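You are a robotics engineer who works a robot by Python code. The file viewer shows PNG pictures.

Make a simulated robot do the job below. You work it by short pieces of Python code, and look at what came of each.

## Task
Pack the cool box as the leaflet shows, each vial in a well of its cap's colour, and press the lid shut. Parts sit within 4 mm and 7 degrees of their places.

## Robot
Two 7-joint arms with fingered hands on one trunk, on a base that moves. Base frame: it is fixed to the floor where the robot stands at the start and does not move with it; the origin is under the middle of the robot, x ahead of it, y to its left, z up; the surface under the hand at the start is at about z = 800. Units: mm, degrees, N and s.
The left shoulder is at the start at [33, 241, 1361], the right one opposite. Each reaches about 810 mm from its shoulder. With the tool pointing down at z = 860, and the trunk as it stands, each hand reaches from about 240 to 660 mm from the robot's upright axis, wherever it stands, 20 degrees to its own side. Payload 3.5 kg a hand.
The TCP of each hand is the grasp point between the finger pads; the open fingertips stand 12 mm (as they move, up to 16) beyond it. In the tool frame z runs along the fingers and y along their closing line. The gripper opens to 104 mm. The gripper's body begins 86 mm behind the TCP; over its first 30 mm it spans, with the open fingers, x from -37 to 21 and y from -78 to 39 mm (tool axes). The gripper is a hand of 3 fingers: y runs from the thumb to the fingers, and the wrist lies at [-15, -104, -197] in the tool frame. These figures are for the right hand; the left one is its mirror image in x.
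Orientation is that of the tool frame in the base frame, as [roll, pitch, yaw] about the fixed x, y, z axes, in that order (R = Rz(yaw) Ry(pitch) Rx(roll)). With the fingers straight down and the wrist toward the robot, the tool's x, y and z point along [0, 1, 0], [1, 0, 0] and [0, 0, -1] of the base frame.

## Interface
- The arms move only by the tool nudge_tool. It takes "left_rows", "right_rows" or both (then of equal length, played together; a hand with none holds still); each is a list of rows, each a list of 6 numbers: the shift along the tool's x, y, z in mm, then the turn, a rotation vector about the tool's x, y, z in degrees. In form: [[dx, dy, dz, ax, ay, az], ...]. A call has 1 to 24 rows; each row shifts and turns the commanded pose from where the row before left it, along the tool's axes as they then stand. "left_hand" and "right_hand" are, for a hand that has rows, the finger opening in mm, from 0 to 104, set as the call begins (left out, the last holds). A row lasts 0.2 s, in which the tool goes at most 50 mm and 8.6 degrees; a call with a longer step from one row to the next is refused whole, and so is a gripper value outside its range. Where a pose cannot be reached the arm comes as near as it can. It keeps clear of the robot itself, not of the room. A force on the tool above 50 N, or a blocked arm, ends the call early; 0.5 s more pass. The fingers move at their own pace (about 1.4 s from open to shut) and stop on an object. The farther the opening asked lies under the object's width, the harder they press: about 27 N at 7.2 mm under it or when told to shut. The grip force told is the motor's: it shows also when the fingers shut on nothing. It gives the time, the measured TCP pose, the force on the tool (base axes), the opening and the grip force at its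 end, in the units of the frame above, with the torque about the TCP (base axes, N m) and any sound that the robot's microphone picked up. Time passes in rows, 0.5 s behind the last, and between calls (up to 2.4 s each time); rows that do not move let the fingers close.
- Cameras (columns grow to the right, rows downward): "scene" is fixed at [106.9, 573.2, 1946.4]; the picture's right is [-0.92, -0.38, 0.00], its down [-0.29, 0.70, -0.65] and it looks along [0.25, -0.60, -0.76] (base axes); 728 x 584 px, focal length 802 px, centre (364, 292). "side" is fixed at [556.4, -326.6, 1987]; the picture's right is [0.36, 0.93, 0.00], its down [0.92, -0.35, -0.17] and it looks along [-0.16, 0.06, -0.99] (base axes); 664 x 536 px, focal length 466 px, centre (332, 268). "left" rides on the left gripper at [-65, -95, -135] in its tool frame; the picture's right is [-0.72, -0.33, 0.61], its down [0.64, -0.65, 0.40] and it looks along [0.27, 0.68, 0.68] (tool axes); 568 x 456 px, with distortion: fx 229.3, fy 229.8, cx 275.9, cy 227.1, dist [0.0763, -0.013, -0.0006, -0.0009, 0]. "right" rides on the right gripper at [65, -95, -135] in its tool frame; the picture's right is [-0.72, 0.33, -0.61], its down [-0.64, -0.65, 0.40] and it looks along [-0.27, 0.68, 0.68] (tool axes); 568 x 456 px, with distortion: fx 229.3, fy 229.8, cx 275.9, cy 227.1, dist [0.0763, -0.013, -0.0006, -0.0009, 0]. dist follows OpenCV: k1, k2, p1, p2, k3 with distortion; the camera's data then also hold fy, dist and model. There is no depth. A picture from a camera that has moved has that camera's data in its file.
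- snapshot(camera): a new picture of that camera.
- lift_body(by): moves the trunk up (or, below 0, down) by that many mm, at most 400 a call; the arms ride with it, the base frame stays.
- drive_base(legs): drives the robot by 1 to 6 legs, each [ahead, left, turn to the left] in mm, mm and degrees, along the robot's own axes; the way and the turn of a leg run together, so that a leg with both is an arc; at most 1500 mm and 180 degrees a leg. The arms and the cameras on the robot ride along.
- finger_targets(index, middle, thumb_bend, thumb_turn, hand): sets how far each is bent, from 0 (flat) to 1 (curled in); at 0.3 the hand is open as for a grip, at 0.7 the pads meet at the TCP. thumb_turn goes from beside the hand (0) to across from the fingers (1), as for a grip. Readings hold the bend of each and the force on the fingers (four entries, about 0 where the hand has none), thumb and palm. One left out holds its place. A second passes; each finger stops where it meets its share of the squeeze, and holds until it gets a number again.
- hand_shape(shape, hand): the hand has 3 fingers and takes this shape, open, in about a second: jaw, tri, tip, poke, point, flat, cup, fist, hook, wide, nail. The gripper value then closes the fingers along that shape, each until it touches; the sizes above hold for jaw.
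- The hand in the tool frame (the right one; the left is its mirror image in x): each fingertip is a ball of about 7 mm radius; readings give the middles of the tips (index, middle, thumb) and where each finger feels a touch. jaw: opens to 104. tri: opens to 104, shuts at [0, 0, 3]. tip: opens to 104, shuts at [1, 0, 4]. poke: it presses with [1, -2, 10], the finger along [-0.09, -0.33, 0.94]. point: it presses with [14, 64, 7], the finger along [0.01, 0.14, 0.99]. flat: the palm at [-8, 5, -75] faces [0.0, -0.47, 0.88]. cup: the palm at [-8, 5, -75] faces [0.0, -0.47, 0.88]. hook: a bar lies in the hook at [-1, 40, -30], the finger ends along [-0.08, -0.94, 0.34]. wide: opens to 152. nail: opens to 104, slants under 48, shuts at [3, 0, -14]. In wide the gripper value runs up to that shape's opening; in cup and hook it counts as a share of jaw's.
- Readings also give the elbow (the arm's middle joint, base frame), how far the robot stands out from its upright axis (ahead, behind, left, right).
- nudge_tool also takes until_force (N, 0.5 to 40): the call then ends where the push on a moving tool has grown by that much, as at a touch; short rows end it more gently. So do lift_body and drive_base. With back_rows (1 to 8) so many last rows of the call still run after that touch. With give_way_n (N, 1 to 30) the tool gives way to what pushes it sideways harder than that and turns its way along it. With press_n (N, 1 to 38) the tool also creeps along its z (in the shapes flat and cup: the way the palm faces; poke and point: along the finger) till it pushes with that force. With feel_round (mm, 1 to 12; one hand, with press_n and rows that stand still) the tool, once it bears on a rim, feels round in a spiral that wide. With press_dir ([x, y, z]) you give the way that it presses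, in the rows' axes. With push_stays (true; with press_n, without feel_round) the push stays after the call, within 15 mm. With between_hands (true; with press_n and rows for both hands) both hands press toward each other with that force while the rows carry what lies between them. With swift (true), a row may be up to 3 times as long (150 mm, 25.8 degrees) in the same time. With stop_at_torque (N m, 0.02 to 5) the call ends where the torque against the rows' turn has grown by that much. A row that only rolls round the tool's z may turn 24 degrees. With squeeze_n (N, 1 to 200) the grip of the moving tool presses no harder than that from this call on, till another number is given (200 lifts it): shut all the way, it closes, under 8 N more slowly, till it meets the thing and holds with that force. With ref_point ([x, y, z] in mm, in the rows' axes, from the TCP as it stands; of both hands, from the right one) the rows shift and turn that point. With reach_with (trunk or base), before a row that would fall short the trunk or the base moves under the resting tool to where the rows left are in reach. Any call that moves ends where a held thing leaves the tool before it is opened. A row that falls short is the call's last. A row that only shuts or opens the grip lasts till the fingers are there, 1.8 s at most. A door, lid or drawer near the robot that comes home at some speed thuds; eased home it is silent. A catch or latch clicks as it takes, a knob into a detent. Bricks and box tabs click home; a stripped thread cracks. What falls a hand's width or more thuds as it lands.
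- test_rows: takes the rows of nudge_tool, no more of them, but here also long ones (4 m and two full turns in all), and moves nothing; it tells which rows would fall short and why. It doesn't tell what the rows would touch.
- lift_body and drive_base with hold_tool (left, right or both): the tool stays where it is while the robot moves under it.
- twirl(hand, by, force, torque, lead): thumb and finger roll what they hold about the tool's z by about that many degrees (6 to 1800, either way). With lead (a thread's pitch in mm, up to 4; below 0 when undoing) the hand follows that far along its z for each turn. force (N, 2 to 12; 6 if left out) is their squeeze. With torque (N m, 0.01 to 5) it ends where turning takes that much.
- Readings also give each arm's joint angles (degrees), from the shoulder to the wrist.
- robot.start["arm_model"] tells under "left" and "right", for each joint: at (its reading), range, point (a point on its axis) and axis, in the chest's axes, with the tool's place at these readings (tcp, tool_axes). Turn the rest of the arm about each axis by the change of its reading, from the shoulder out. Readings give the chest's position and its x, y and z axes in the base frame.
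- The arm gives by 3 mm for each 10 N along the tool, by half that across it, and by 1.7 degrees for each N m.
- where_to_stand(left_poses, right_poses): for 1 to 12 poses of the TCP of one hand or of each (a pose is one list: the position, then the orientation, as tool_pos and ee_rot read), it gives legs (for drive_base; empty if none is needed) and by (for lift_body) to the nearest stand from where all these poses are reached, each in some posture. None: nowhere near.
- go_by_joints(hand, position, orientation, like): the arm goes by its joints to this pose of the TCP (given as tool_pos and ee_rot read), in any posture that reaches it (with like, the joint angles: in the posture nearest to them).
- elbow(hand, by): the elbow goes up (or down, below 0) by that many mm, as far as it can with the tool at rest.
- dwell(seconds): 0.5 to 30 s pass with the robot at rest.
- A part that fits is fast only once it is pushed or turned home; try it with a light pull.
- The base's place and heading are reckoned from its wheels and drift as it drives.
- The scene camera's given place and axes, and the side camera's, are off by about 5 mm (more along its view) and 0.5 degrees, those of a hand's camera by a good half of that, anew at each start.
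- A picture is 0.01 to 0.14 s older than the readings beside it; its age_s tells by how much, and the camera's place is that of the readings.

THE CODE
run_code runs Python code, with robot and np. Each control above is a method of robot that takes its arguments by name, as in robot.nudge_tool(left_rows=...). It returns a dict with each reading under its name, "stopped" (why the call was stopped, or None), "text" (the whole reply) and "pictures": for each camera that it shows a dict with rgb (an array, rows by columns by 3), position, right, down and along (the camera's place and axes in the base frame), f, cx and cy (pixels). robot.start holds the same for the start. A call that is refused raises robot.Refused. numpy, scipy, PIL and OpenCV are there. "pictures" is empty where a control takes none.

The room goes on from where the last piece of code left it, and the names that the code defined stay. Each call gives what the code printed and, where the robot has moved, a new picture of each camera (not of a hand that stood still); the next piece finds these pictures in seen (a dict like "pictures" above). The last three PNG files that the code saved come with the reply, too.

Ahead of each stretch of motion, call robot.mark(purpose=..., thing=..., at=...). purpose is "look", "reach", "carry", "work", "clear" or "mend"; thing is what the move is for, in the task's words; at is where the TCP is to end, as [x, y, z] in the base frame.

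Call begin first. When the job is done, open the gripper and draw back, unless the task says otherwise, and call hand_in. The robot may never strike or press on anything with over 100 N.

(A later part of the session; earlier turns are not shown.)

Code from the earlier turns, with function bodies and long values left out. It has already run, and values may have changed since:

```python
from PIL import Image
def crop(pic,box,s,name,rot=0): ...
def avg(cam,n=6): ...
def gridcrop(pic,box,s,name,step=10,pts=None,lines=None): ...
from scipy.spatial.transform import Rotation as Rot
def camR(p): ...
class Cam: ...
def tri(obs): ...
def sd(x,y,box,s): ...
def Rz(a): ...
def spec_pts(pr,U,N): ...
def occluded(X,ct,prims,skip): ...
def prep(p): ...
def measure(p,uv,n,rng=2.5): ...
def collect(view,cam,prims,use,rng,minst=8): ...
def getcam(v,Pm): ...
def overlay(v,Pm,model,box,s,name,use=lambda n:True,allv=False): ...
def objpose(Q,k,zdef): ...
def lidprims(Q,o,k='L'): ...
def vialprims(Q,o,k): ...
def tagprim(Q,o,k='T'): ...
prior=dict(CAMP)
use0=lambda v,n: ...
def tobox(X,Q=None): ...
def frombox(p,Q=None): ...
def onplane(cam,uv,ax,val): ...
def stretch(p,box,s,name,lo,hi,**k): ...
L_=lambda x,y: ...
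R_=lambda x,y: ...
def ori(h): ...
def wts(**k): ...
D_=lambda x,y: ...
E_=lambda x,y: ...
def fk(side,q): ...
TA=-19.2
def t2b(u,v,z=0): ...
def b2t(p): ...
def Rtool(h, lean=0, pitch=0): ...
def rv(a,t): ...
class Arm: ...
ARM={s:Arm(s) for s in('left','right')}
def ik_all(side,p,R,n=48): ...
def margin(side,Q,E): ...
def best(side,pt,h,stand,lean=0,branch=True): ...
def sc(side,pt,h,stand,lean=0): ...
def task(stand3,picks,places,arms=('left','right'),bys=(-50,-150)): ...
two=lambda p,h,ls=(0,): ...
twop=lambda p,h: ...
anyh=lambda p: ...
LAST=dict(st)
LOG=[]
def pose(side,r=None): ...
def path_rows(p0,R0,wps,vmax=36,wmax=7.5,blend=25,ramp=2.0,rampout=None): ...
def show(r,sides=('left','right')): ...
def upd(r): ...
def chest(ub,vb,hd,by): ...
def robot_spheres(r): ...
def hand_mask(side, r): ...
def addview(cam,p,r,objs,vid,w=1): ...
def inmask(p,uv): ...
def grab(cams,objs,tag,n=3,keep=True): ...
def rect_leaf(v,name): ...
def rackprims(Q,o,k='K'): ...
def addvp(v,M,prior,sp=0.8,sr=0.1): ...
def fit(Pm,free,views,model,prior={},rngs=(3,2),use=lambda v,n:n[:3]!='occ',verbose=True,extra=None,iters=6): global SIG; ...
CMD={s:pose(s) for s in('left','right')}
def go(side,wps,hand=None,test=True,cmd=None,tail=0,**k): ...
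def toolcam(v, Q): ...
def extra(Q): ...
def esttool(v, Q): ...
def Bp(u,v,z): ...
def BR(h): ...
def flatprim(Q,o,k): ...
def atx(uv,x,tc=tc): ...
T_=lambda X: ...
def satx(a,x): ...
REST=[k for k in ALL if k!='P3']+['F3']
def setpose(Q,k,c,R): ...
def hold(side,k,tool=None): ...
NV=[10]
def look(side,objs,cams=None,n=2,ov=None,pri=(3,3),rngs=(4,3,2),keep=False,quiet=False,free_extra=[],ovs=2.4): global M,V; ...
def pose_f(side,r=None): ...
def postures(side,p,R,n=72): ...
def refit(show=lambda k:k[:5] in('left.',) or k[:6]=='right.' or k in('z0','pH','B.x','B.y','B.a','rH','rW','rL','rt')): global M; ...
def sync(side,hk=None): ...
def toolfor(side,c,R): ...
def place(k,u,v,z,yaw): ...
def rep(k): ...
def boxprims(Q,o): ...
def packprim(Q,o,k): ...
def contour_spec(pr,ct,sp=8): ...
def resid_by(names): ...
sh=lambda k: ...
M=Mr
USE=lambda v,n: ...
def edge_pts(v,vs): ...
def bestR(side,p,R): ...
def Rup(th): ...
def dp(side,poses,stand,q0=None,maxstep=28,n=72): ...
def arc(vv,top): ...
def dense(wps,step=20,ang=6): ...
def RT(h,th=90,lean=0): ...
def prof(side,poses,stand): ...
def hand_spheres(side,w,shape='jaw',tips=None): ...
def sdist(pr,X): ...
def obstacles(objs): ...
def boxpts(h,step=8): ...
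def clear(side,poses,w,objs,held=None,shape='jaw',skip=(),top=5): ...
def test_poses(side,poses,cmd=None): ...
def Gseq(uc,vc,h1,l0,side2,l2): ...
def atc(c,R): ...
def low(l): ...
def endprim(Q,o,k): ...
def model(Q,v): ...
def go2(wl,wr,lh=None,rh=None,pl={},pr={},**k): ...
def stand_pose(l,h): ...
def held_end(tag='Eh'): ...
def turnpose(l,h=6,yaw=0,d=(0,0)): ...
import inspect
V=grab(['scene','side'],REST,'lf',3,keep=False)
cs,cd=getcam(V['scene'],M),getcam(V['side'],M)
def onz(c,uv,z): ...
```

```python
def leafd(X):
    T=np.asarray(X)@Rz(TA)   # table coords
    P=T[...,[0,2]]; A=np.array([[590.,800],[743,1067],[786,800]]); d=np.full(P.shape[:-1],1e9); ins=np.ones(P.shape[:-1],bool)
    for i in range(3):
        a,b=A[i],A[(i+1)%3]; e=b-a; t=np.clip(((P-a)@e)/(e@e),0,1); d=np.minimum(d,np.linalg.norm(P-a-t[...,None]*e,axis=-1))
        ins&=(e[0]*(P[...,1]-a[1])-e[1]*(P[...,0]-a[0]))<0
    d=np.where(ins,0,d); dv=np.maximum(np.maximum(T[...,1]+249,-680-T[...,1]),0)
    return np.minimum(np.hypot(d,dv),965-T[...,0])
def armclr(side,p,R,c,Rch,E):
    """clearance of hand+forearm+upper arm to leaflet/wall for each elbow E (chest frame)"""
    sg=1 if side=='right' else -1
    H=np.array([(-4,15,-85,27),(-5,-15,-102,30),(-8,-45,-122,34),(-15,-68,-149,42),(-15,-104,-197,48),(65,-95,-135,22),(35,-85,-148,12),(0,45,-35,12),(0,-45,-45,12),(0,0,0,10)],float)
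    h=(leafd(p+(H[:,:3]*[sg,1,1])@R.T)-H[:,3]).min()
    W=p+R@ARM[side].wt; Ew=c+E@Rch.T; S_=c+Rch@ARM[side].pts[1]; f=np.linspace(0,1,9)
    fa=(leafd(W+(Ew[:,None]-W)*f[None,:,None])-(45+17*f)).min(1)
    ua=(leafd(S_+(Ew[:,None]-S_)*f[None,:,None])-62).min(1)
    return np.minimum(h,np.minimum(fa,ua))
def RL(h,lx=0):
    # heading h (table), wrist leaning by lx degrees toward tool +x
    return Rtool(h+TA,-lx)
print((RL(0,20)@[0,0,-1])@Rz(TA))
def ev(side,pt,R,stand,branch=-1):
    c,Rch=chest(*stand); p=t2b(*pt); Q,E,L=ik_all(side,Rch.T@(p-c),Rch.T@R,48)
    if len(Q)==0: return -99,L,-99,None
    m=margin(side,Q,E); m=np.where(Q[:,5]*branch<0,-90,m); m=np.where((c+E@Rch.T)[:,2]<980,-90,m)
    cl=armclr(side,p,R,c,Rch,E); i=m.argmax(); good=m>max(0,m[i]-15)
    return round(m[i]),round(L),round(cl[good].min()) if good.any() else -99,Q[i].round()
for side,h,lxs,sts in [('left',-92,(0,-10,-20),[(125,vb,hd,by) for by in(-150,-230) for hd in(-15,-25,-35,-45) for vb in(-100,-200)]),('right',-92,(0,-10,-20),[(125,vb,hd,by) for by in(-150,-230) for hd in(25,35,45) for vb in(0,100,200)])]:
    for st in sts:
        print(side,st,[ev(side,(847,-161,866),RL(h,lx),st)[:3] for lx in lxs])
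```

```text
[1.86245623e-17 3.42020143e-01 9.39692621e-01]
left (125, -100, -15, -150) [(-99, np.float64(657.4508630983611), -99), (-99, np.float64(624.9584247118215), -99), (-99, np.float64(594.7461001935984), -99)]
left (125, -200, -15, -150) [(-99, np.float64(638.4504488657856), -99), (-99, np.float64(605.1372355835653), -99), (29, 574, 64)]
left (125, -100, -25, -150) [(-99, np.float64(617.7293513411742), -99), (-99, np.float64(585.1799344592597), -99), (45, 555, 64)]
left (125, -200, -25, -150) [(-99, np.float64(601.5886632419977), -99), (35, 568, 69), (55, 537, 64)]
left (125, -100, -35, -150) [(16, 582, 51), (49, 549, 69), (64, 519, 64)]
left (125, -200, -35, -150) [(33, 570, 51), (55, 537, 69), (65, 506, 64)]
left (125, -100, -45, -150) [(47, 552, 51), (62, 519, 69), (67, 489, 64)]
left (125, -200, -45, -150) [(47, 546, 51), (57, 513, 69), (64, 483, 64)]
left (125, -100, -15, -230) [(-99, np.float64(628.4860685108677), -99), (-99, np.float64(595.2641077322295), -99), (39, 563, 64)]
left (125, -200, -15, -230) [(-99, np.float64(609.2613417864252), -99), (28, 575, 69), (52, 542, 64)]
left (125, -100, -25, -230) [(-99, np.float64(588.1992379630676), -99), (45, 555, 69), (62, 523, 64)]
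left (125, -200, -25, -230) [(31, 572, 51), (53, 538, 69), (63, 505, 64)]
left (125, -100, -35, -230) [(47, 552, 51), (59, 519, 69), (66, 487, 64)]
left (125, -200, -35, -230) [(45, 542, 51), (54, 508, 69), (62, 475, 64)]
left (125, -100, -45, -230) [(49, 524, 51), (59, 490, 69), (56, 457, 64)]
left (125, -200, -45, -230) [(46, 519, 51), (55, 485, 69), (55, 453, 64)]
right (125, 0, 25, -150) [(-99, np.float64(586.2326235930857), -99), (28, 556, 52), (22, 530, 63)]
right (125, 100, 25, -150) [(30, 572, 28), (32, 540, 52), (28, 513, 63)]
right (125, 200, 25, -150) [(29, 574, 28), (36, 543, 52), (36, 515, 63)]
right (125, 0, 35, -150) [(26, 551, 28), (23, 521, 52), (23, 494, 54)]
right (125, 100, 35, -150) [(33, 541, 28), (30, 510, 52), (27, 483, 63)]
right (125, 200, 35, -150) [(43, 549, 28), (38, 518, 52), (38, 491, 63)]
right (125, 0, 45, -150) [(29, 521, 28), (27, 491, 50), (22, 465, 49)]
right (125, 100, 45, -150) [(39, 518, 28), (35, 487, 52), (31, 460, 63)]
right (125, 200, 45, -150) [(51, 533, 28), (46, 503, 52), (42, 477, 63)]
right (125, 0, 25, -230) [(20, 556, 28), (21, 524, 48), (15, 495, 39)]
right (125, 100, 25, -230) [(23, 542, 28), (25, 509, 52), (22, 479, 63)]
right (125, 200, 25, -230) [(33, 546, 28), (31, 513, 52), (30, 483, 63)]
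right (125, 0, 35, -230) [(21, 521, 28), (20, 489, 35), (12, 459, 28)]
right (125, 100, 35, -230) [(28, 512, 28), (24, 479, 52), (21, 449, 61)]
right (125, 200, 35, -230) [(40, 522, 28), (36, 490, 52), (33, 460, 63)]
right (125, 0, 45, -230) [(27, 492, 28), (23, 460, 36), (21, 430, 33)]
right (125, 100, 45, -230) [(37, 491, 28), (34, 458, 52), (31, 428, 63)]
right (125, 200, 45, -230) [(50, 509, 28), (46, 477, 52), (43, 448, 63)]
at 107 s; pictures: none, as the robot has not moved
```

```python
import itertools,time
def sc1(side,pt,h,st,lx=0):
    m,L,cl,q=ev(side,pt,RL(h,lx),st); return min(m,cl,(585-L))
def pair(sides,opts,st,st2=None):
    b=(-99,)
    for s in sides:
        for (p1,h1,p2,h2,lx) in opts:
            a=sc1(s,p1,h1,st,lx)
            if a<=b[0]: continue
            a=min(a,sc1(s,p2,h2,st2 or st,lx))
            if a>b[0]: b=(round(a),s[0],h1,h2,lx)
    return b
TK={}
TK['P4']=[((847,-161,866),-92,(526.6,17,900),h,lx) for h in(0,180) for lx in(0,-10)]
TK['K']=[((437,-239,876),h,(465,17,900),h2,0) for h,h2 in((17,180),(197,0))]
TK['T']=[((879,-245,852),-31,(446,17,890),h,lx) for h,lx in((90,10),(90,20),(-90,5),(-90,15))]
TK['L']=[((797,-18,876),h,(465,17,960),h2,lx) for h in(90,-90) for h2 in(0,180) for lx in(0,)]
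t0=time.time(); RES={}
for st in [(125,vb,hd,-150) for hd in(-45,-30,-15,0,15,30,45) for vb in(-200,-100,0,100)]:
    r_={k:pair(('left','right'),o,st) for k,o in TK.items()}
    vi={k:[max(sc1(s,pt,h,st) for h in hs) for s,hs in(('left',(-90,-45,0,45)),('right',(90,45,0,-45)))] for k,pt in(('g1',(787,126,848)),('r1',(395,238,848)),('r3',(348,-577,848)),('g2',(354,-472,848)))}
    w=[[round(sc1(s,(465,17,885),h,st)) for h in hs] for s,hs in(('left',(-127,-90,-53,53)),('right',(127,90,53,-53)))]
    print(st[1:3],{k:v for k,v in r_.items() if v[0]>0},{k:[max(0,round(x)) for x in v] for k,v in vi.items()},np.maximum(w,0).tolist())
print(time.time()-t0)
```

```text
(-200, -45) {'P4': (22, 'l', -92, 180, -10), 'T': (13, 'l', -31, -90, 15), 'L': (3, 'l', 90, 180, 0)} {'g1': [45, 0], 'r1': [26, 0], 'r3': [31, 42], 'g2': [23, 48]} [[12, 8, 0, 0], [0, 0, 0, 0]]
(-100, -45) {'P4': (17, 'l', -92, 180, 0), 'K': (1, 'l', 17, 180, 0)} {'g1': [44, 0], 'r1': [30, 0], 'r3': [13, 56], 'g2': [32, 43]} [[2, 0, 0, 0], [0, 0, 0, 0]]
(0, -45) {'P4': (20, 'l', -92, 180, -10), 'K': (6, 'l', 17, 180, 0), 'T': (4, 'l', -31, 90, 10), 'L': (7, 'l', 90, 180, 0)} {'g1': [51, 0], 'r1': [10, 0], 'r3': [0, 63], 'g2': [15, 57]} [[1, 0, 0, 0], [0, 0, 6, 0]]
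(100, -45) {'K': (12, 'l', 17, 180, 0), 'L': (20, 'l', -90, 180, 0)} {'g1': [58, 0], 'r1': [0, 0], 'r3': [0, 67], 'g2': [0, 63]} [[8, 0, 0, 17], [0, 12, 21, 0]]
(-200, -30) {'P4': (22, 'l', -92, 180, -10), 'K': (5, 'l', 17, 180, 0), 'T': (12, 'l', -31, -90, 15), 'L': (9, 'l', 90, 180, 0)} {'g1': [63, 0], 'r1': [25, 0], 'r3': [13, 45], 'g2': [31, 33]} [[13, 6, 0, 0], [0, 0, 0, 0]]
(-100, -30) {'P4': (18, 'l', -92, 180, -10), 'K': (5, 'l', 17, 180, 0), 'L': (11, 'l', 90, 180, 0)} {'g1': [61, 0], 'r1': [22, 0], 'r3': [0, 46], 'g2': [15, 45]} [[8, 0, 0, 0], [0, 0, 3, 0]]
(0, -30) {'K': (10, 'l', 17, 180, 0), 'L': (20, 'l', -90, 180, 0)} {'g1': [55, 0], 'r1': [5, 0], 'r3': [0, 48], 'g2': [0, 46]} [[11, 0, 0, 10], [3, 16, 20, 0]]
(100, -30) {'K': (9, 'r', 197, 0, 0), 'L': (22, 'l', -90, 180, 0)} {'g1': [57, 0], 'r1': [0, 4], 'r3': [0, 64], 'g2': [0, 48]} [[21, 8, 1, 4], [19, 32, 34, 6]]
(-200, -15) {'K': (8, 'l', 17, 180, 0), 'L': (17, 'l', 90, 180, 0)} {'g1': [64, 0], 'r1': [25, 0], 'r3': [0, 32], 'g2': [17, 19]} [[21, 11, 0, 0], [0, 0, 0, 0]]
(-100, -15) {'K': (9, 'l', 17, 180, 0), 'L': (4, 'l', -90, 180, 0)} {'g1': [67, 0], 'r1': [20, 0], 'r3': [0, 41], 'g2': [0, 32]} [[19, 6, 0, 5], [5, 16, 16, 0]]
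(0, -15) {'K': (18, 'r', 197, 0, 0)} {'g1': [70, 0], 'r1': [6, 0], 'r3': [0, 49], 'g2': [0, 41]} [[24, 10, 0, 0], [24, 34, 29, 1]]
(100, -15) {'K': (15, 'r', 197, 0, 0)} {'g1': [58, 0], 'r1': [0, 15], 'r3': [0, 54], 'g2': [0, 49]} [[36, 21, 13, 0], [41, 35, 20, 12]]
(-200, 0) {'K': (11, 'l', 17, 180, 0)} {'g1': [55, 0], 'r1': [33, 0], 'r3': [0, 24], 'g2': [3, 10]} [[33, 21, 7, 5], [5, 14, 12, 0]]
(-100, 0) {'K': (12, 'r', 197, 0, 0)} {'g1': [54, 0], 'r1': [24, 0], 'r3': [0, 30], 'g2': [0, 24]} [[33, 19, 6, 3], [26, 33, 31, 0]]
(0, 0) {'K': (19, 'r', 197, 0, 0)} {'g1': [41, 0], 'r1': [13, 10], 'r3': [0, 36], 'g2': [0, 31]} [[40, 24, 12, 3], [44, 27, 16, 4]]
(100, 0) {'K': (3, 'r', 17, 180, 0)} {'g1': [24, 7], 'r1': [9, 29], 'r3': [0, 43], 'g2': [0, 36]} [[32, 36, 26, 2], [35, 20, 7, 1]]
(-200, 15) {'K': (9, 'r', 197, 0, 0)} {'g1': [0, 0], 'r1': [43, 0], 'r3': [0, 22], 'g2': [0, 5]} [[42, 35, 20, 17], [27, 32, 27, 0]]
(-100, 15) {'K': (18, 'r', 197, 0, 0)} {'g1': [3, 0], 'r1': [35, 6], 'r3': [0, 25], 'g2': [0, 22]} [[45, 34, 19, 14], [42, 26, 19, 0]]
(0, 15) {'K': (8, 'r', 197, 0, 0), 'T': (4, 'r', -31, 90, 10)} {'g1': [0, 20], 'r1': [25, 25], 'r3': [0, 32], 'g2': [0, 25]} [[30, 39, 25, 6], [28, 13, 4, 0]]
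(100, 15) {'P4': (8, 'r', -92, 180, -10), 'T': (7, 'r', -31, -90, 5), 'L': (5, 'r', 90, 180, 0)} {'g1': [0, 50], 'r1': [21, 24], 'r3': [0, 40], 'g2': [0, 32]} [[12, 22, 23, 0], [20, 7, 0, 6]]
(-200, 30) {'K': (18, 'r', 197, 0, 0)} {'g1': [0, 0], 'r1': [46, 3], 'r3': [0, 27], 'g2': [0, 7]} [[34, 48, 35, 23], [44, 30, 25, 1]]
(-100, 30) {'P4': (16, 'r', -92, 180, -10), 'K': (10, 'r', 197, 0, 0), 'L': (14, 'r', 90, 180, 0)} {'g1': [0, 31], 'r1': [49, 24], 'r3': [0, 28], 'g2': [0, 26]} [[24, 37, 33, 11], [26, 12, 6, 0]]
(0, 30) {'P4': (26, 'r', -92, 180, -10), 'L': (25, 'r', 90, 180, 0)} {'g1': [0, 60], 'r1': [39, 31], 'r3': [0, 33], 'g2': [0, 27]} [[9, 22, 26, 0], [14, 1, 0, 11]]
(100, 30) {'P4': (29, 'r', -92, 180, -10), 'K': (4, 'r', 17, 180, 0), 'T': (14, 'r', -31, -90, 15), 'L': (13, 'r', 90, 180, 0)} {'g1': [0, 60], 'r1': [36, 12], 'r3': [0, 34], 'g2': [0, 32]} [[0, 5, 9, 0], [8, 0, 0, 0]]
(-200, 45) {'P4': (20, 'r', -92, 0, -10), 'K': (8, 'r', 197, 0, 0)} {'g1': [0, 29], 'r1': [57, 25], 'r3': [0, 27], 'g2': [0, 15]} [[8, 25, 36, 16], [28, 15, 12, 0]]
(-100, 45) {'P4': (25, 'r', -92, 180, 0), 'K': (1, 'r', 197, 0, 0), 'L': (18, 'r', -90, 180, 0)} {'g1': [0, 61], 'r1': [46, 39], 'r3': [0, 22], 'g2': [0, 35]} [[0, 16, 25, 3], [12, 0, 0, 13]]
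(0, 45) {'P4': (27, 'r', -92, 180, -10), 'L': (11, 'r', 90, 180, 0)} {'g1': [0, 62], 'r1': [39, 20], 'r3': [0, 29], 'g2': [0, 23]} [[0, 4, 11, 0], [2, 0, 0, 5]]
(100, 45) {'P4': (21, 'r', -92, 180, -10), 'K': (2, 'r', 17, 180, 0), 'T': (1, 'r', -31, -90, 15), 'L': (2, 'r', 90, 180, 0)} {'g1': [0, 58], 'r1': [31, 17], 'r3': [0, 24], 'g2': [0, 29]} [[0, 0, 0, 0], [1, 0, 0, 0]]
2.4474120140075684
at 107 s; pictures: none, as the robot has not moved
```

```python
for st in [(125,-100,-33,-150),(125,-130,-33,-150),(125,-160,-30,-150),(125,-130,-30,-150)]:
    print(st,[ev('left',pt,RL(h,-10),st) for pt,h in(((847,-161,866),-92),((847,-161,985),-92),((526.6,17,980),-180),((526.6,17,900),-180),((526.6,17,900),0))])
print()
for st in [(125,-60,0,-150),(125,-60,0,-80),(100,-60,0,-150),(100,-60,0,-80),(100,-30,0,-100),(80,-30,0,-100),(80,-30,-5,-150)]:
    print(st)
    print('  K',[ev('right',pt,RL(h,0),st) for pt,h in(((437,-239,876),197),((437,-239,1000),197),((465,17,1000),0),((465,17,900),0))])
    print('  L',[ev('left',pt,RL(h,0),st)[:2] for pt,h in(((787,126,850),-20),((395,238,850),-30),((503,224,850),-30),((484,63,885),-53),((484,17,885),-90),((446,63,885),-127),((446,63,885),53),((484,-29,885),-127))])
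    print('  R',[ev('right',pt,RL(h,0),st)[:2] for pt,h in(((348,-577,850),0),((354,-472,850),0),((354,-472,850),60),((484,-29,885),53),((484,17,885),90),((446,-29,885),127),((446,-29,885),-53))])
```

```text
(125, -100, -33, -150) [(44, 556, 69, array([ 60.,  30., -24.,  46.,  68., -70., -72.])), (53, 537, 85, array([ 88.,  47., -77.,  57., 106., -62., -59.])), (20, 325, 274, array([  97.,   86.,  -97.,  124.,  124.,  -89., -114.])), (24, 342, 259, array([  28.,   78.,  -37.,  120.,  110.,  -88., -117.])), (-13, 174, -99, array([  -8.,   42.,  -17.,  157.,   -5., -118.,   61.]))]
(125, -130, -33, -150) [(48, 550, 69, array([ 61.,  39., -39.,  50.,  83., -65., -71.])), (53, 531, 85, array([ 88.,  51., -78.,  60., 108., -62., -61.])), (19, 323, 258, array([ -11.,   85.,   15.,  124.,  122.,  -96., -116.])), (24, 341, 222, array([   4.,   81.,  -14.,  120.,  111.,  -89., -122.])), (-15, 164, -99, array([ -21.,   37.,   -1.,  159.,   -5., -110.,   52.]))]
(125, -160, -30, -150) [(45, 556, 69, array([ 60.,  35., -32.,  47.,  78., -70., -75.])), (52, 537, 85, array([ 88.,  49., -79.,  57., 110., -63., -64.])), (16, 333, 229, array([  -7.,   86.,   10.,  122.,  121.,  -99., -120.])), (26, 350, 218, array([  46.,   87.,  -60.,  118.,  114.,  -85., -128.])), (-14, 167, -99, array([ -25.,   37.,    6.,  158.,    0., -105.,   49.]))]
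(125, -130, -30, -150) [(41, 560, 69, array([ 61.,  29., -25.,  43.,  69., -71., -75.])), (52, 542, 85, array([ 88.,  45., -77.,  55., 107., -63., -62.])), (22, 333, 277, array([ 102.,   85., -102.,  122.,  124.,  -92., -118.])), (26, 349, 259, array([  60.,   82.,  -73.,  118.,  114.,  -85., -123.])), (-13, 173, -99, array([ -13.,   44.,  -10.,  157.,   -1., -112.,   59.]))]

(125, -60, 0, -150)
  K [(27, 385, 120, array([  99.,   30., -120.,  109.,  115.,  -83., -127.])), (25, 360, 182, array([ 118.,   33., -117.,  115.,  131.,  -90., -127.])), (17, 348, 222, array([ 112.,   -6., -101.,  118.,   67.,  -93.,  126.])), (16, 365, 189, array([  90.,   -6., -107.,  114.,   45.,  -99.,  123.]))]
  L [(51, 531), (1, 238), (15, 303), (9, 277), (24, 341), (28, 358), (0, 294), (43, 414)]
  R [(23, 338), (4, 254), (24, 339), (21, 329), (39, 397), (41, 407), (1, 411)]
(125, -60, 0, -80)
  K [(29, 427, 120, array([  81.,   29., -112.,   97.,  104.,  -86., -131.])), (28, 383, 182, array([ 105.,   31., -119.,  109.,  122.,  -87., -129.])), (18, 365, 242, array([  94.,   -5., -105.,  114.,   51.,  -96.,  122.])), (19, 399, 236, array([  73.,   -3., -109.,  105.,   30.,  -96.,  115.]))]
  L [(34, 569), (14, 297), (28, 355), (21, 327), (35, 385), (40, 401), (6, 338), (48, 453)]
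  R [(34, 379), (16, 307), (33, 383), (32, 372), (39, 436), (40, 445), (6, 444)]
(100, -60, 0, -150)
  K [(28, 407, 120, array([  99.,   29., -119.,  103.,  116.,  -85., -131.])), (23, 384, 182, array([ 123.,   28., -124.,  109.,  135.,  -88., -134.])), (19, 361, 244, array([106.,  -3., -98., 115.,  62., -96., 119.])), (19, 378, 210, array([  91.,   -4., -107.,  111.,   46.,  -95.,  120.]))]
  L [(45, 555), (4, 252), (20, 322), (14, 299), (30, 364), (34, 382), (4, 310), (50, 437)]
  R [(25, 343), (6, 261), (26, 349), (26, 348), (40, 417), (42, 427), (6, 423)]
(100, -60, 0, -80)
  K [(28, 448, 120, array([  87.,   25., -119.,   91.,  110.,  -83., -137.])), (26, 406, 182, array([ 104.,   29., -118.,  103.,  123.,  -89., -133.])), (19, 378, 259, array([  94.,   -4., -106.,  111.,   51.,  -93.,  119.])), (21, 412, 257, array([  74.,   -2., -108.,  102.,   31.,  -92.,  113.]))]
  L [(-99, np.float64(592.3412769953972)), (17, 309), (32, 373), (26, 347), (41, 406), (46, 423), (9, 354), (46, 474)]
  R [(35, 385), (18, 314), (37, 392), (36, 389), (37, 455), (39, 465), (10, 456)]
(100, -30, 0, -100)
  K [(27, 429, 120, array([  87.,   33., -114.,   97.,  106.,  -88., -136.])), (25, 392, 182, array([ 111.,   34., -122.,  107.,  124.,  -90., -135.])), (23, 348, 254, array([ 100.,    1., -106.,  118.,   54.,  -92.,  121.])), (23, 379, 242, array([  85.,    0., -114.,  110.,   38.,  -90.,  121.]))]
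  L [(16, 582), (10, 281), (26, 350), (23, 336), (39, 399), (43, 415), (5, 358), (42, 472)]
  R [(38, 396), (19, 318), (34, 401), (30, 363), (44, 429), (45, 441), (6, 423)]
(80, -30, 0, -100)
  K [(26, 447, 120, array([  92.,   28., -121.,   91.,  112.,  -84., -141.])), (23, 411, 182, array([ 110.,   32., -121.,  102.,  124.,  -92., -138.])), (25, 360, 273, array([ 101.,    2., -106.,  115.,   54.,  -89.,  118.])), (24, 390, 260, array([  80.,    3., -109.,  107.,   34.,  -91.,  113.]))]
  L [(-99, np.float64(600.585182466545)), (13, 293), (30, 365), (27, 353), (44, 416), (48, 432), (8, 370), (40, 490)]
  R [(39, 401), (20, 325), (38, 409), (34, 379), (42, 446), (43, 458), (10, 433)]
(80, -30, -5, -150)
  K [(24, 440, 120, array([  98.,   25., -117.,   93.,  115.,  -91., -140.])), (21, 418, 182, array([ 120.,   25., -122.,  100.,  132.,  -94., -141.])), (21, 366, 267, array([107.,  -2., -99., 114.,  61., -91., 113.])), (21, 382, 244, array([  86.,   -1., -103.,  109.,   40.,  -94.,  109.]))]
  L [(45, 555), (1, 241), (18, 315), (15, 301), (31, 368), (35, 384), (3, 324), (51, 444)]
  R [(33, 376), (13, 295), (36, 388), (31, 369), (38, 440), (39, 452), (10, 425)]
at 107 s; pictures: none, as the robot has not moved
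```

```python
FR=[np.eye(3),np.zeros(3)]; RAW=dict(LAST)
def conv(r):
    Rf,tf=FR; o=dict(r)
    for s in('left','right'):
        if s+'_tool_pos' in r:
            o[s+'_tool_pos']=(Rf@np.array(r[s+'_tool_pos'])+tf).round(2).tolist()
            o[s+'_ee_rot']=Rot.from_matrix(Rf@Rot.from_euler('xyz',r[s+'_ee_rot'],degrees=True).as_matrix()).as_euler('xyz',degrees=True).round(2).tolist()
        if s+'_elbow' in r: o[s+'_elbow']=(Rf@np.array(r[s+'_elbow'])+tf).round(1).tolist()
    if 'chest position' in r:
        o['chest position']=(Rf@np.array(r['chest position'])+tf).tolist(); o['chest axes']=(np.array(r['chest axes'])@Rf.T).tolist()
    return o
def upd(r):
    RAW.update({k:v for k,v in r.items() if k!='pictures'}); r=conv(r)
    LAST.update({k:v for k,v in r.items() if k!='pictures'}); LOG.append({k:v for k,v in r.items() if k!='pictures'}); return r
def avg(cam,n=6):
    ps=[robot.snapshot(camera=cam)['pictures'][cam] for i in range(n)]
    p=dict(ps[0]); p['rgb']=np.mean([q['rgb'].astype(float) for q in ps],0).round().astype(np.uint8)
    if cam in('left','right'):
        p['position']=FR[0]@np.array(p['position'],float)+FR[1]
        for k in('right','down','along'): p[k]=FR[0]@np.array(p[k],float)
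    return p
def odo(p): return (FR[0].T@(np.array(p,float)-FR[1])).round(1).tolist()
def mark(purpose,thing,p): robot.mark(purpose=purpose,thing=thing,at=odo(p))
def stand_now():
    x,y,h=RAW['robot x, y, heading']; p=FR[0]@np.array([x,y,0.])+FR[1]
    return p,h+np.degrees(np.arctan2(FR[0][1,0],FR[0][0,0]))
p0,R0=CMD['right']; print(p0,pose('right')[0])
wr=[(p0+[0,0,55],R0),(np.array([385.,-300,1000]),RT(100))]
wl=[(np.array([480.,300,1000]),Rtool(-60,10))]
print((Rtool(-60,10)@[0,0,-1]).round(2))
clear('right',dense([CMD['right']]+wr,8),49,REST)
a,Pl,Rl=path_rows(*CMD['left'],wl); b,Pr,Rr=path_rows(*CMD['right'],wr,vmax=22)
print(len(a),len(b)); print(robot.test_rows(right_rows=b)['text']); print(robot.test_rows(left_rows=a)['text'])
print(dp('right',list(zip(Pr,Rr)),None,q0=np.array(LAST['right_joint angles'])))
```

```text
[ 415.14997777 -224.00768606  902.6       ] [ 414.9 -222.8  902.1]
[-0.15 -0.09  0.98]
clear: By-1/thumb 2.3@0, PR/thumb 7.2@0, wally-1/thumb 7.7@0, PR/index 11.0@0, occy-1/thumb 11.1@0 of 20
8 9
every row is in reach
right fingertips at the last pose, as now bent (base frame): [[384.0, -266.0, 994.0], [401.0, -268.0, 995.0], [379.0, -331.0, 996.0]]
every row is in reach
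left fingertips at the last pose, as now bent (base frame): [[490.0, 272.0, 995.0], [505.0, 281.0, 998.0], [466.0, 326.0, 996.0]]
(np.float64(-99.0), array([[  22.17721349,   10.30195322,   10.18705799,  118.10307921,
          50.15337586, -115.71214809,  -55.0968749 ],
       [  41.90043067,  -26.68041737,   42.03849676,  119.02742826,
          -5.57816445, -136.29991695, -104.50613744],
       [  32.87146548,   -8.85658896,   24.19599277,  120.11531752,
          28.39221822, -135.38882766,  -71.45683372],
       [  29.18036546,   12.67422602,   11.48785981,  120.34533177,
          56.82628251, -123.61709186,  -47.87250953],
       [  44.27197527,  -15.05452928,   36.01832516,  119.6105444 ,
          10.38365822, -148.25350648,  -89.92204861],
       [  39.38754979,   -1.38070081,   28.09541282,  118.46606009,
          39.97393373, -146.13721504,  -66.7107842 ],
       [  32.85057559,   20.56219504,   16.63917293,  117.05682412,
          70.76886733, -130.19304709,  -47.12778783],
       [  44.15432916,    0.23663893,   33.02530605,  115.9778259 ,
          39.74895474, -153.77895403,  -70.79273406],
       [  33.92451663,   23.29671699,   18.03992579,  115.39815963,
          75.15786613, -132.05312964,  -47.19380663]]))
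at 107 s; pictures: scene, side
```

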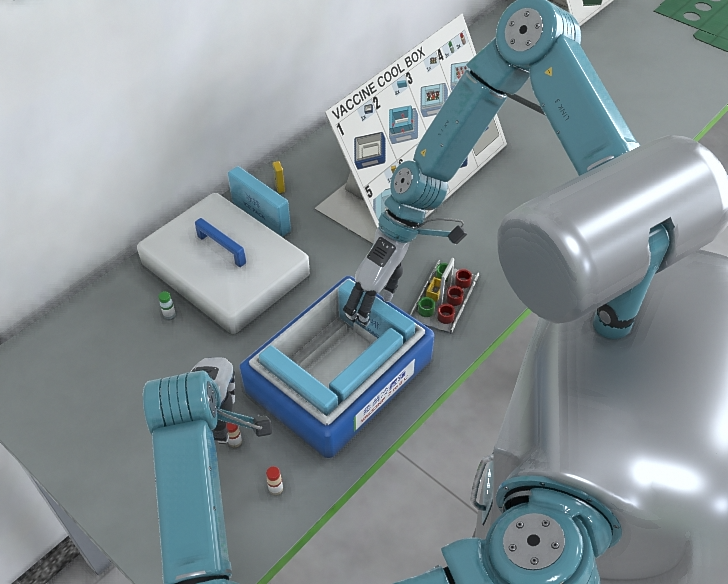

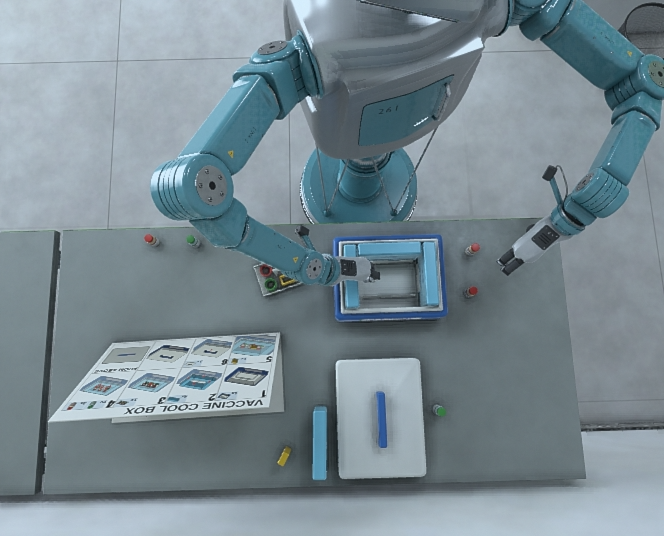

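```python
mark('clear','third ice pack',wr[-1][0])
r=go2(wl,wr,lh=54,pl=dict(vmax=28),pr=dict(vmax=22))
print(LAST['right_elbow'],LAST['left_elbow'],LAST['stands out'])
```

```text
left pos [480.6, 300.1, 1000.7] rot [179.8, -9.9, 29.9] F [-0.3, -0.5, -0.2] T [-0.01, -0.01, 0.03] w 51.9 gf 0.1
   tips [[-5.9, 33.7, 4.4], [10.7, 34.0, 4.4], [0.1, -35.2, 4.2]] ff [0.0, 0.0, 0.1, 0.1, 0.0, 0.0] q [68.2, 72.6, -58.5, 111.2, 91.9, -59.0, -29.4]
right pos [384.1, -298.0, 998.5] rot [179.7, 0.2, 170.4] F [0.0, -0.2, 0.0] T [0.01, 0.02, 0.0] w 48.7 gf 0.0
   tips [[5.9, 32.1, 5.7], [-10.7, 32.6, 3.9], [-0.6, -32.6, 3.7]] ff [0.0, 0.0, 0.1, 0.0, 0.0, 0.0] q [-18.9, 134.7, -5.1, 116.1, -1.8, 37.3, 75.8]
  | left joints allow a turn about the tool's z of: [160.0, -170.0]
  | right joints allow a turn about the tool's z of: [70.0, -230.0]
left err [0.6 0.1 0.7]
right err [-0.9  2.  -1.5]
[181.8, -455.6, 1384.1] [168.6, 520.6, 1172.0] [526.0, 240.0, 591.0, 529.0]
at 109 s; pictures: scene, right, left, side
```

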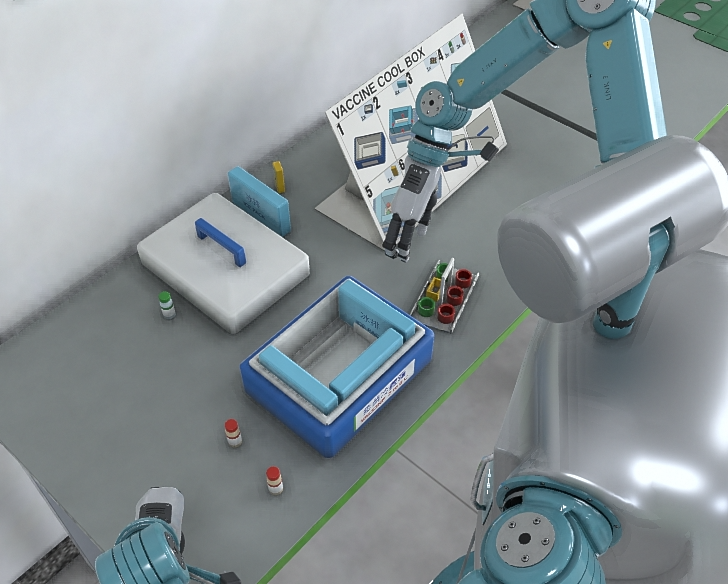

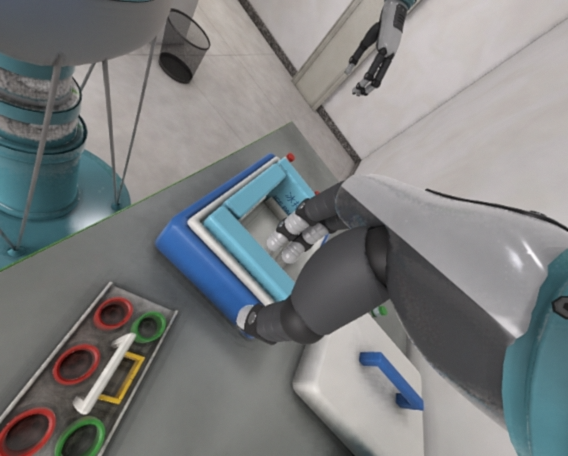

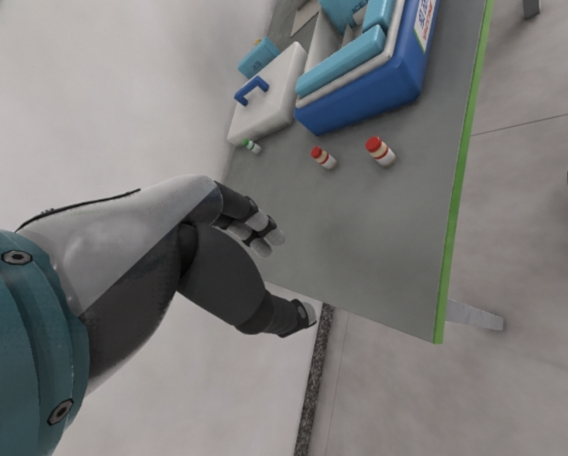

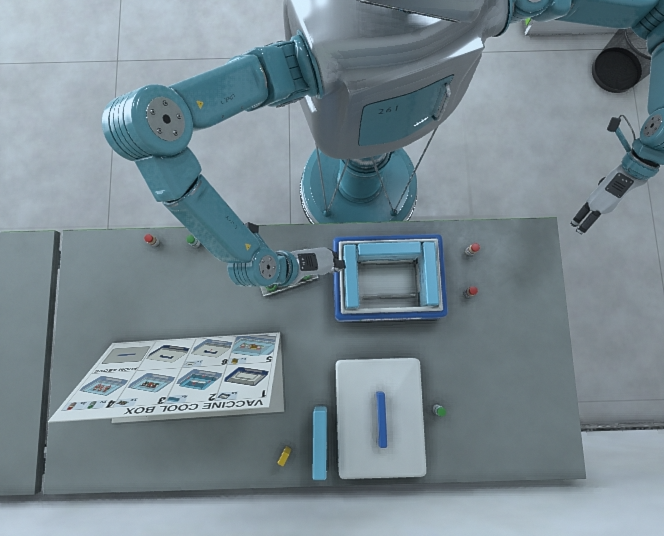

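```python
look('right',REST,cams=['side','scene'],keep=True,ov=(0,230,280,456),ovs=5,free_extra=['K.x','K.y','K.a'])
def leg_to(ub,vb,hd):
    p,h=stand_now(); th=np.radians(TA+hd-h); d=(Rz(-h)@(t2b(ub,vb)-p))[:2]
    Vm=np.eye(2) if abs(th)<1e-6 else np.array([[np.sin(th),-(1-np.cos(th))],[1-np.cos(th),np.sin(th)]])/th
    a=np.linalg.solve(Vm,d); return [float(a[0]),float(a[1]),float(np.degrees(th))]
def sweep(leg,n=8):
    p,h=stand_now(); out=[]
    for f in np.linspace(0,1,n+1)[1:]:
        th=np.radians(leg[2]*f); Vm=np.eye(2) if abs(th)<1e-6 else np.array([[np.sin(th),-(1-np.cos(th))],[1-np.cos(th),np.sin(th)]])/th
        d=Vm@np.array(leg[:2])*f; q=p+Rz(h)@[d[0],d[1],0]; Rr_=Rz(leg[2]*f); out.append((Rr_,q-Rr_@p,q))
    for s in('left','right'):
        tp,tR=pose(s); ps=[(A@tp+t,A@tR) for A,t,q in out]; C,rad,nm=hand_spheres(s,LAST[s+'_grip_width'])
        print(s,'ends',b2t(ps[-1][0]).round(),'leaflet',round(min((leafd(a+C@b.T)-rad).min() for a,b in ps)),'elbow',b2t(out[-1][0]@LAST[s+'_elbow']+out[-1][1]).round(),round(min(leafd(A@LAST[s+'_elbow']+t)-65 for A,t,q in out)))
        clear(s,ps,LAST[s+'_grip_width'],REST,top=2)
    print('base',[b2t(q)[:2].round().tolist() for A,t,q in out])
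st=(118,-115,-34,-150)
print([ev('left',pt,RL(h,-10),st) for pt,h in(((847,-161,866),-92),((526.6,17,980),-180),((526.6,17,900),-180))], ev('left',(787,126,850),RL(-20),st))
leg=leg_to(*st[:3]); print(leg); sweep(leg)
```

```text
[('right38', 364, 0.2), ('side38', 533, 0.16), ('scene38', 597, 0.13)]
K.x 334.70±0.14; K.y -369.88±0.25; K.a -1.70±0.13
tool [ 383.8 -298.4  998.5] box [  -5.2 -172.8  998.5] vs cmd [-1.2  1.6 -1.5] [ 0.08 -0.38 -0.25] vs reading [-0.3 -0.4  0. ]
[(44, 556, 69, array([ 59.,  33., -25.,  46.,  71., -71., -73.])), (19, 328, 261, array([   7.,   85.,   -4.,  123.,  122.,  -96., -114.])), (25, 345, 227, array([  13.,   81.,  -23.,  119.,  111.,  -89., -121.]))] (51, 440, 124, array([ -6.,  50.,  24.,  93.,  51., -61.,   2.]))
[139.721362252258, -107.21171338081724, -53.300000000000004]
left ends [ 682. -141. 1001.] leaflet 58 elbow [ 547.  217. 1172.] 353
clear: occleaf/middle 56.7@7, occleaf/index 70.8@7 of 8
right ends [ 267. -582.  998.] leaflet 199 elbow [  11. -599. 1384.] 483
clear: Kbar/thumb 100.6@0, Kbar/index 101.6@1 of 8
base [[18.0, -3.0], [37.0, -14.0], [56.0, -26.0], [72.0, -41.0], [87.0, -57.0], [99.0, -75.0], [110.0, -95.0], [118.0, -115.0]]
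at 109 s; pictures: a.png
```

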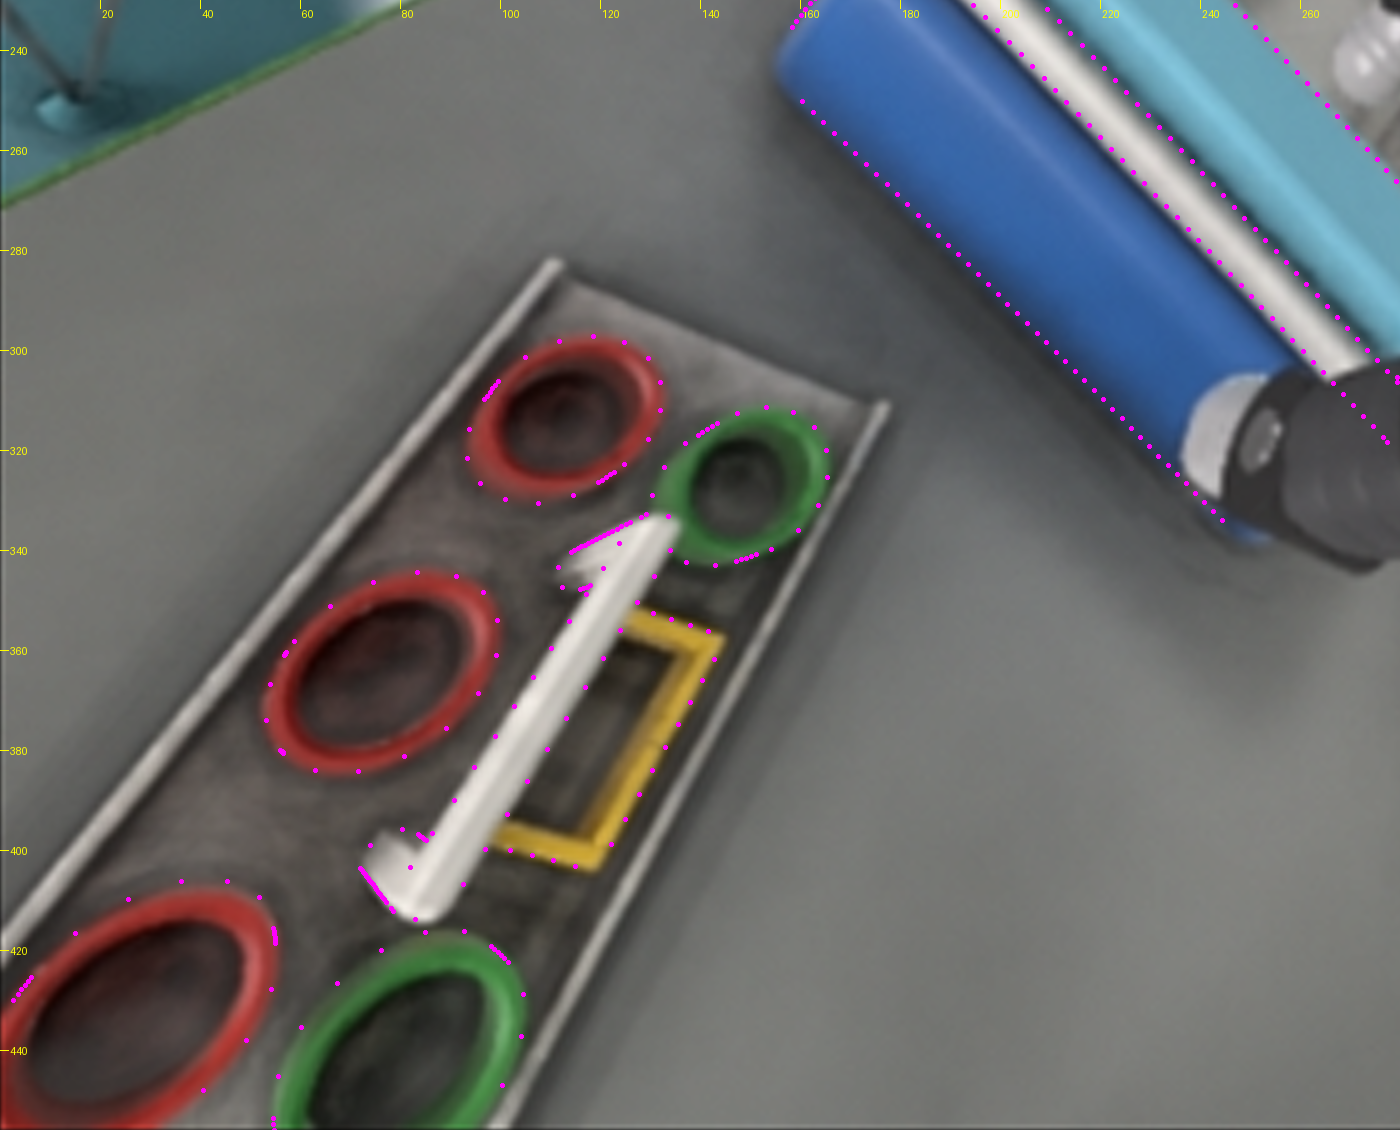

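```python
refit()
VK=V['right']
mark('reach','fourth ice pack',t2b(682,-141,1000))
r=upd(robot.drive_base(legs=[leg])); show(r); print(RAW['robot x, y, heading'],b2t(stand_now()[0]).round(1),stand_now()[1]-TA,r['clock'])
for s in('left','right'): CMD[s]=pose(s); print(b2t(CMD[s][0]).round(1))
```

```text
[('scene0', 667, 0.12), ('side0', 768, 0.15), ('left0', 380, 0.1), ('right0', 438, 0.14), ('left1', 287, 0.12), ('right1', 288, 0.15), ('scene1', 575, 0.11), ('right2', 185, 0.13), ('right3', 383, 0.15), ('side3', 719, 0.16), ('left4', 106, 0.13), ('left15', 406, 0.12), ('side15', 689, 0.16), ('left19', 138, 0.2), ('scene19', 503, 0.13), ('side19', 655, 0.17), ('left20', 470, 0.15), ('side20', 609, 0.17), ('scene20', 415, 0.13), ('right23', 158, 0.25), ('left24', 403, 0.18), ('right27', 285, 0.13), ('right29', 287, 0.18), ('right30', 59, 0.24), ('right31', 68, 0.29), ('right35', 269, 0.13), ('side35', 561, 0.17), ('scene35', 563, 0.14), ('right38', 364, 0.17)]
left.x -0.17±0.40; left.y -2.08±0.36; left.z -3.55±0.44; left.a -0.27±0.05; left.b -0.10±0.05; left.c 0.02±0.05; right.x -1.82±0.31; right.y -1.88±0.30; right.z 2.25±0.46; right.a -0.11±0.04; right.b 0.14±0.05; right.c -0.14±0.05; z0 800.24±0.37; pH 84.66±0.21; B.x 445.43±0.31; B.y -136.88±0.28; B.a -19.07±0.05; rW 174.66±0.28; rL 240.95±0.32; rH 88.20±0.36; rt 10.58±0.20
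left pos [595.4, -362.2, 1000.5] rot [179.8, -9.8, -24.1] F [1.1, -0.7, 0.1] T [0.0, 0.02, 0.0] w 52.3 gf 0.0
   tips [[-5.9, 33.7, 4.4], [10.7, 34.0, 4.4], [0.1, -35.2, 4.2]] ff [0.0, 0.1, 0.0, 0.0, 0.0, 0.0] q [68.2, 72.6, -58.5, 111.3, 91.8, -59.1, -29.1]
right pos [55.0, -634.9, 1000.0] rot [179.9, -0.3, 116.3] F [0.4, -0.1, 0.1] T [0.0, 0.0, 0.02] w 48.7 gf 0.0
   tips [[5.9, 32.1, 5.7], [-10.7, 32.6, 3.9], [-0.6, -32.6, 3.7]] ff [0.0, 0.0, 0.1, 0.0, 0.1, 0.1] q [-19.3, 134.9, -4.9, 115.8, -1.6, 37.8, 76.0]
[71.7, -153.5, -54.2] [ 118.2 -121.4    0. ] -35.0 112.3
[ 681.4 -146.2 1000.5]
[ 260.7 -581.5 1000. ]
at 112 s; pictures: scene, right, left, side
```

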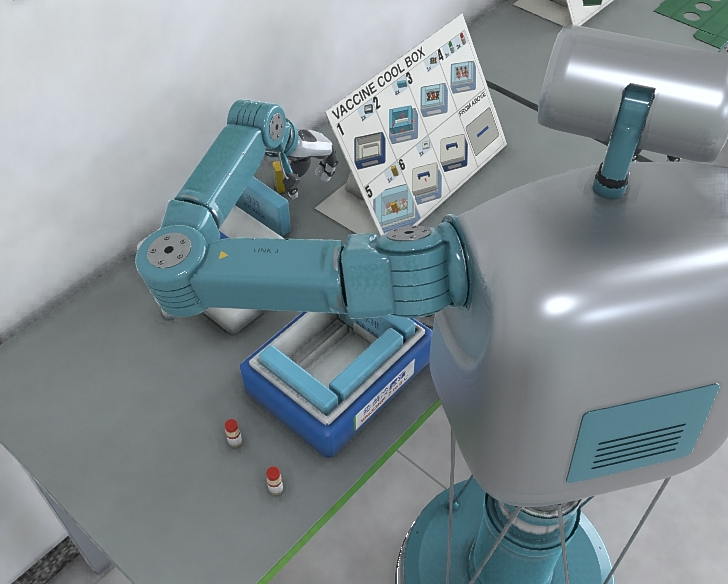

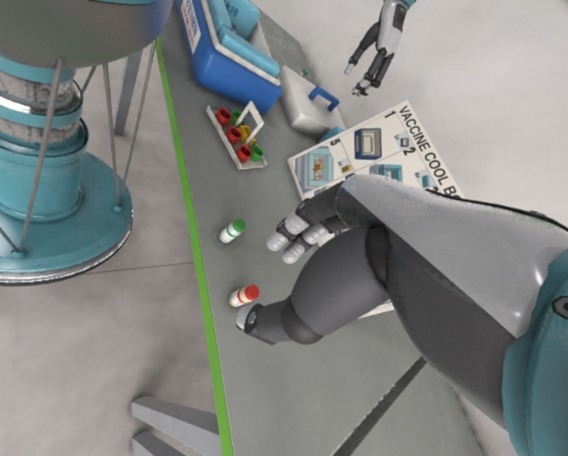

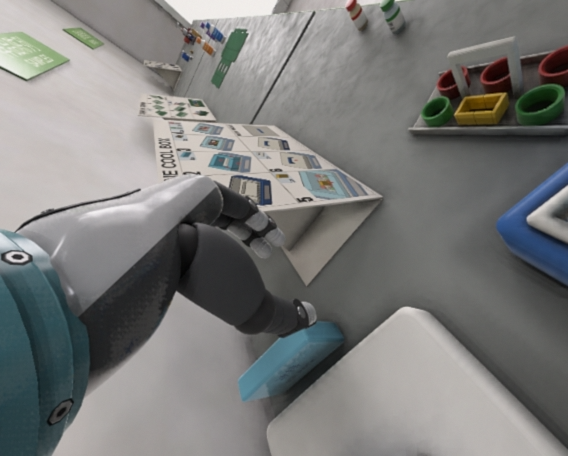

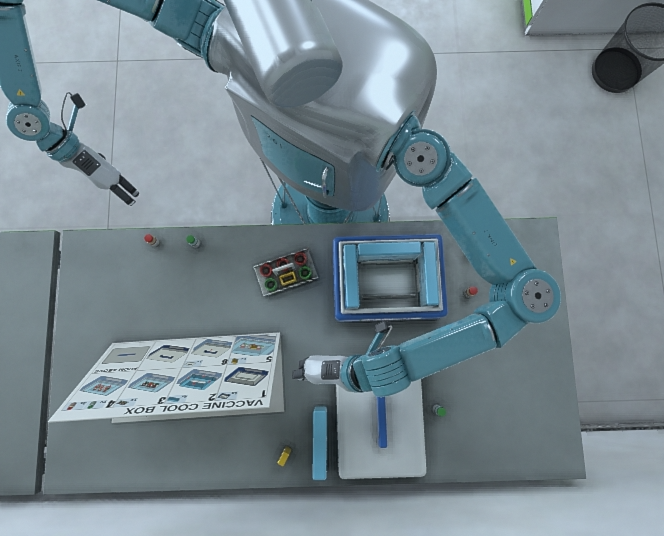

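```python
def rereg(sides=('left','right'),rngs=(12,8,5,3,2),apply=True):
    global M,FR
    A=[];b=[]; piv=stand_now()[0]
    for i,s in enumerate(sides):
        NV[0]+=1; v=grab([s],REST,str(NV[0]),2,keep=False)[s]; Q=dict(M); pr=dict(prior); addvp(v,Q,pr,8,0.7)
        Q=fit(Q,[v['id']+'.'+a for a in 'xyzabc'],[v],model,pr,rngs=rngs,verbose=True)
        overlay(v,Q,model,(0,0,568,456),2,'ab'[i]+'.png',lambda n:n[:3]!='occ')
        tp,tR=esttool(v,Q); p,R=pose(s); w=Rot.from_matrix(tR@R.T).as_rotvec(degrees=True); print(s,'est-read',(tp-p).round(1),w.round(2))
        d=p-piv; k=np.pi/180
        A+=[[1,0,-d[1]*k],[0,1,d[0]*k],[0,0,5.]]; b+=[tp[0]-p[0],tp[1]-p[1],5*w[2]]
    x=np.linalg.lstsq(np.array(A),np.array(b),rcond=None)[0]; print('shift',x.round(2),'res',(np.array(A)@x-b).round(1))
    if apply:
        Rd=Rz(x[2]); td=piv+[x[0],x[1],0]-Rd@piv; FR=[Rd@FR[0],Rd@FR[1]+td]; LAST.update(conv(RAW))
        for s in CMD: CMD[s]=(Rd@CMD[s][0]+td,Rd@CMD[s][1])
        print('stand',b2t(stand_now()[0]).round(1),round(stand_now()[1]-TA,2))
rereg()
```

```text
[('left39', 249, 0.17)]
left39.x -0.51±0.88; left39.y 1.88±0.50; left39.z -1.30±0.35; left39.a -0.22±0.05; left39.b -0.08±0.14; left39.c -0.01±0.04
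left est-read [2.4 1.5 0.2] [ 0.07 -0.13  0.15]
[('right40', 408, 0.21)]
right40.x 2.06±0.51; right40.y -1.09±0.65; right40.z 2.40±0.85; right40.a 0.22±0.08; right40.b -0.09±0.07; right40.c -0.20±0.06
right est-read [ 4.6 -0.2 -1.3] [-0.2  -0.14  0.41]
shift [ 1.96 -0.5   0.26] res [ 0.4  0.3  0.6 -0.4 -0.3 -0.7]
stand [ 120.2 -121.2    0. ] -34.74
at 112 s; pictures: a.png, b.png
```

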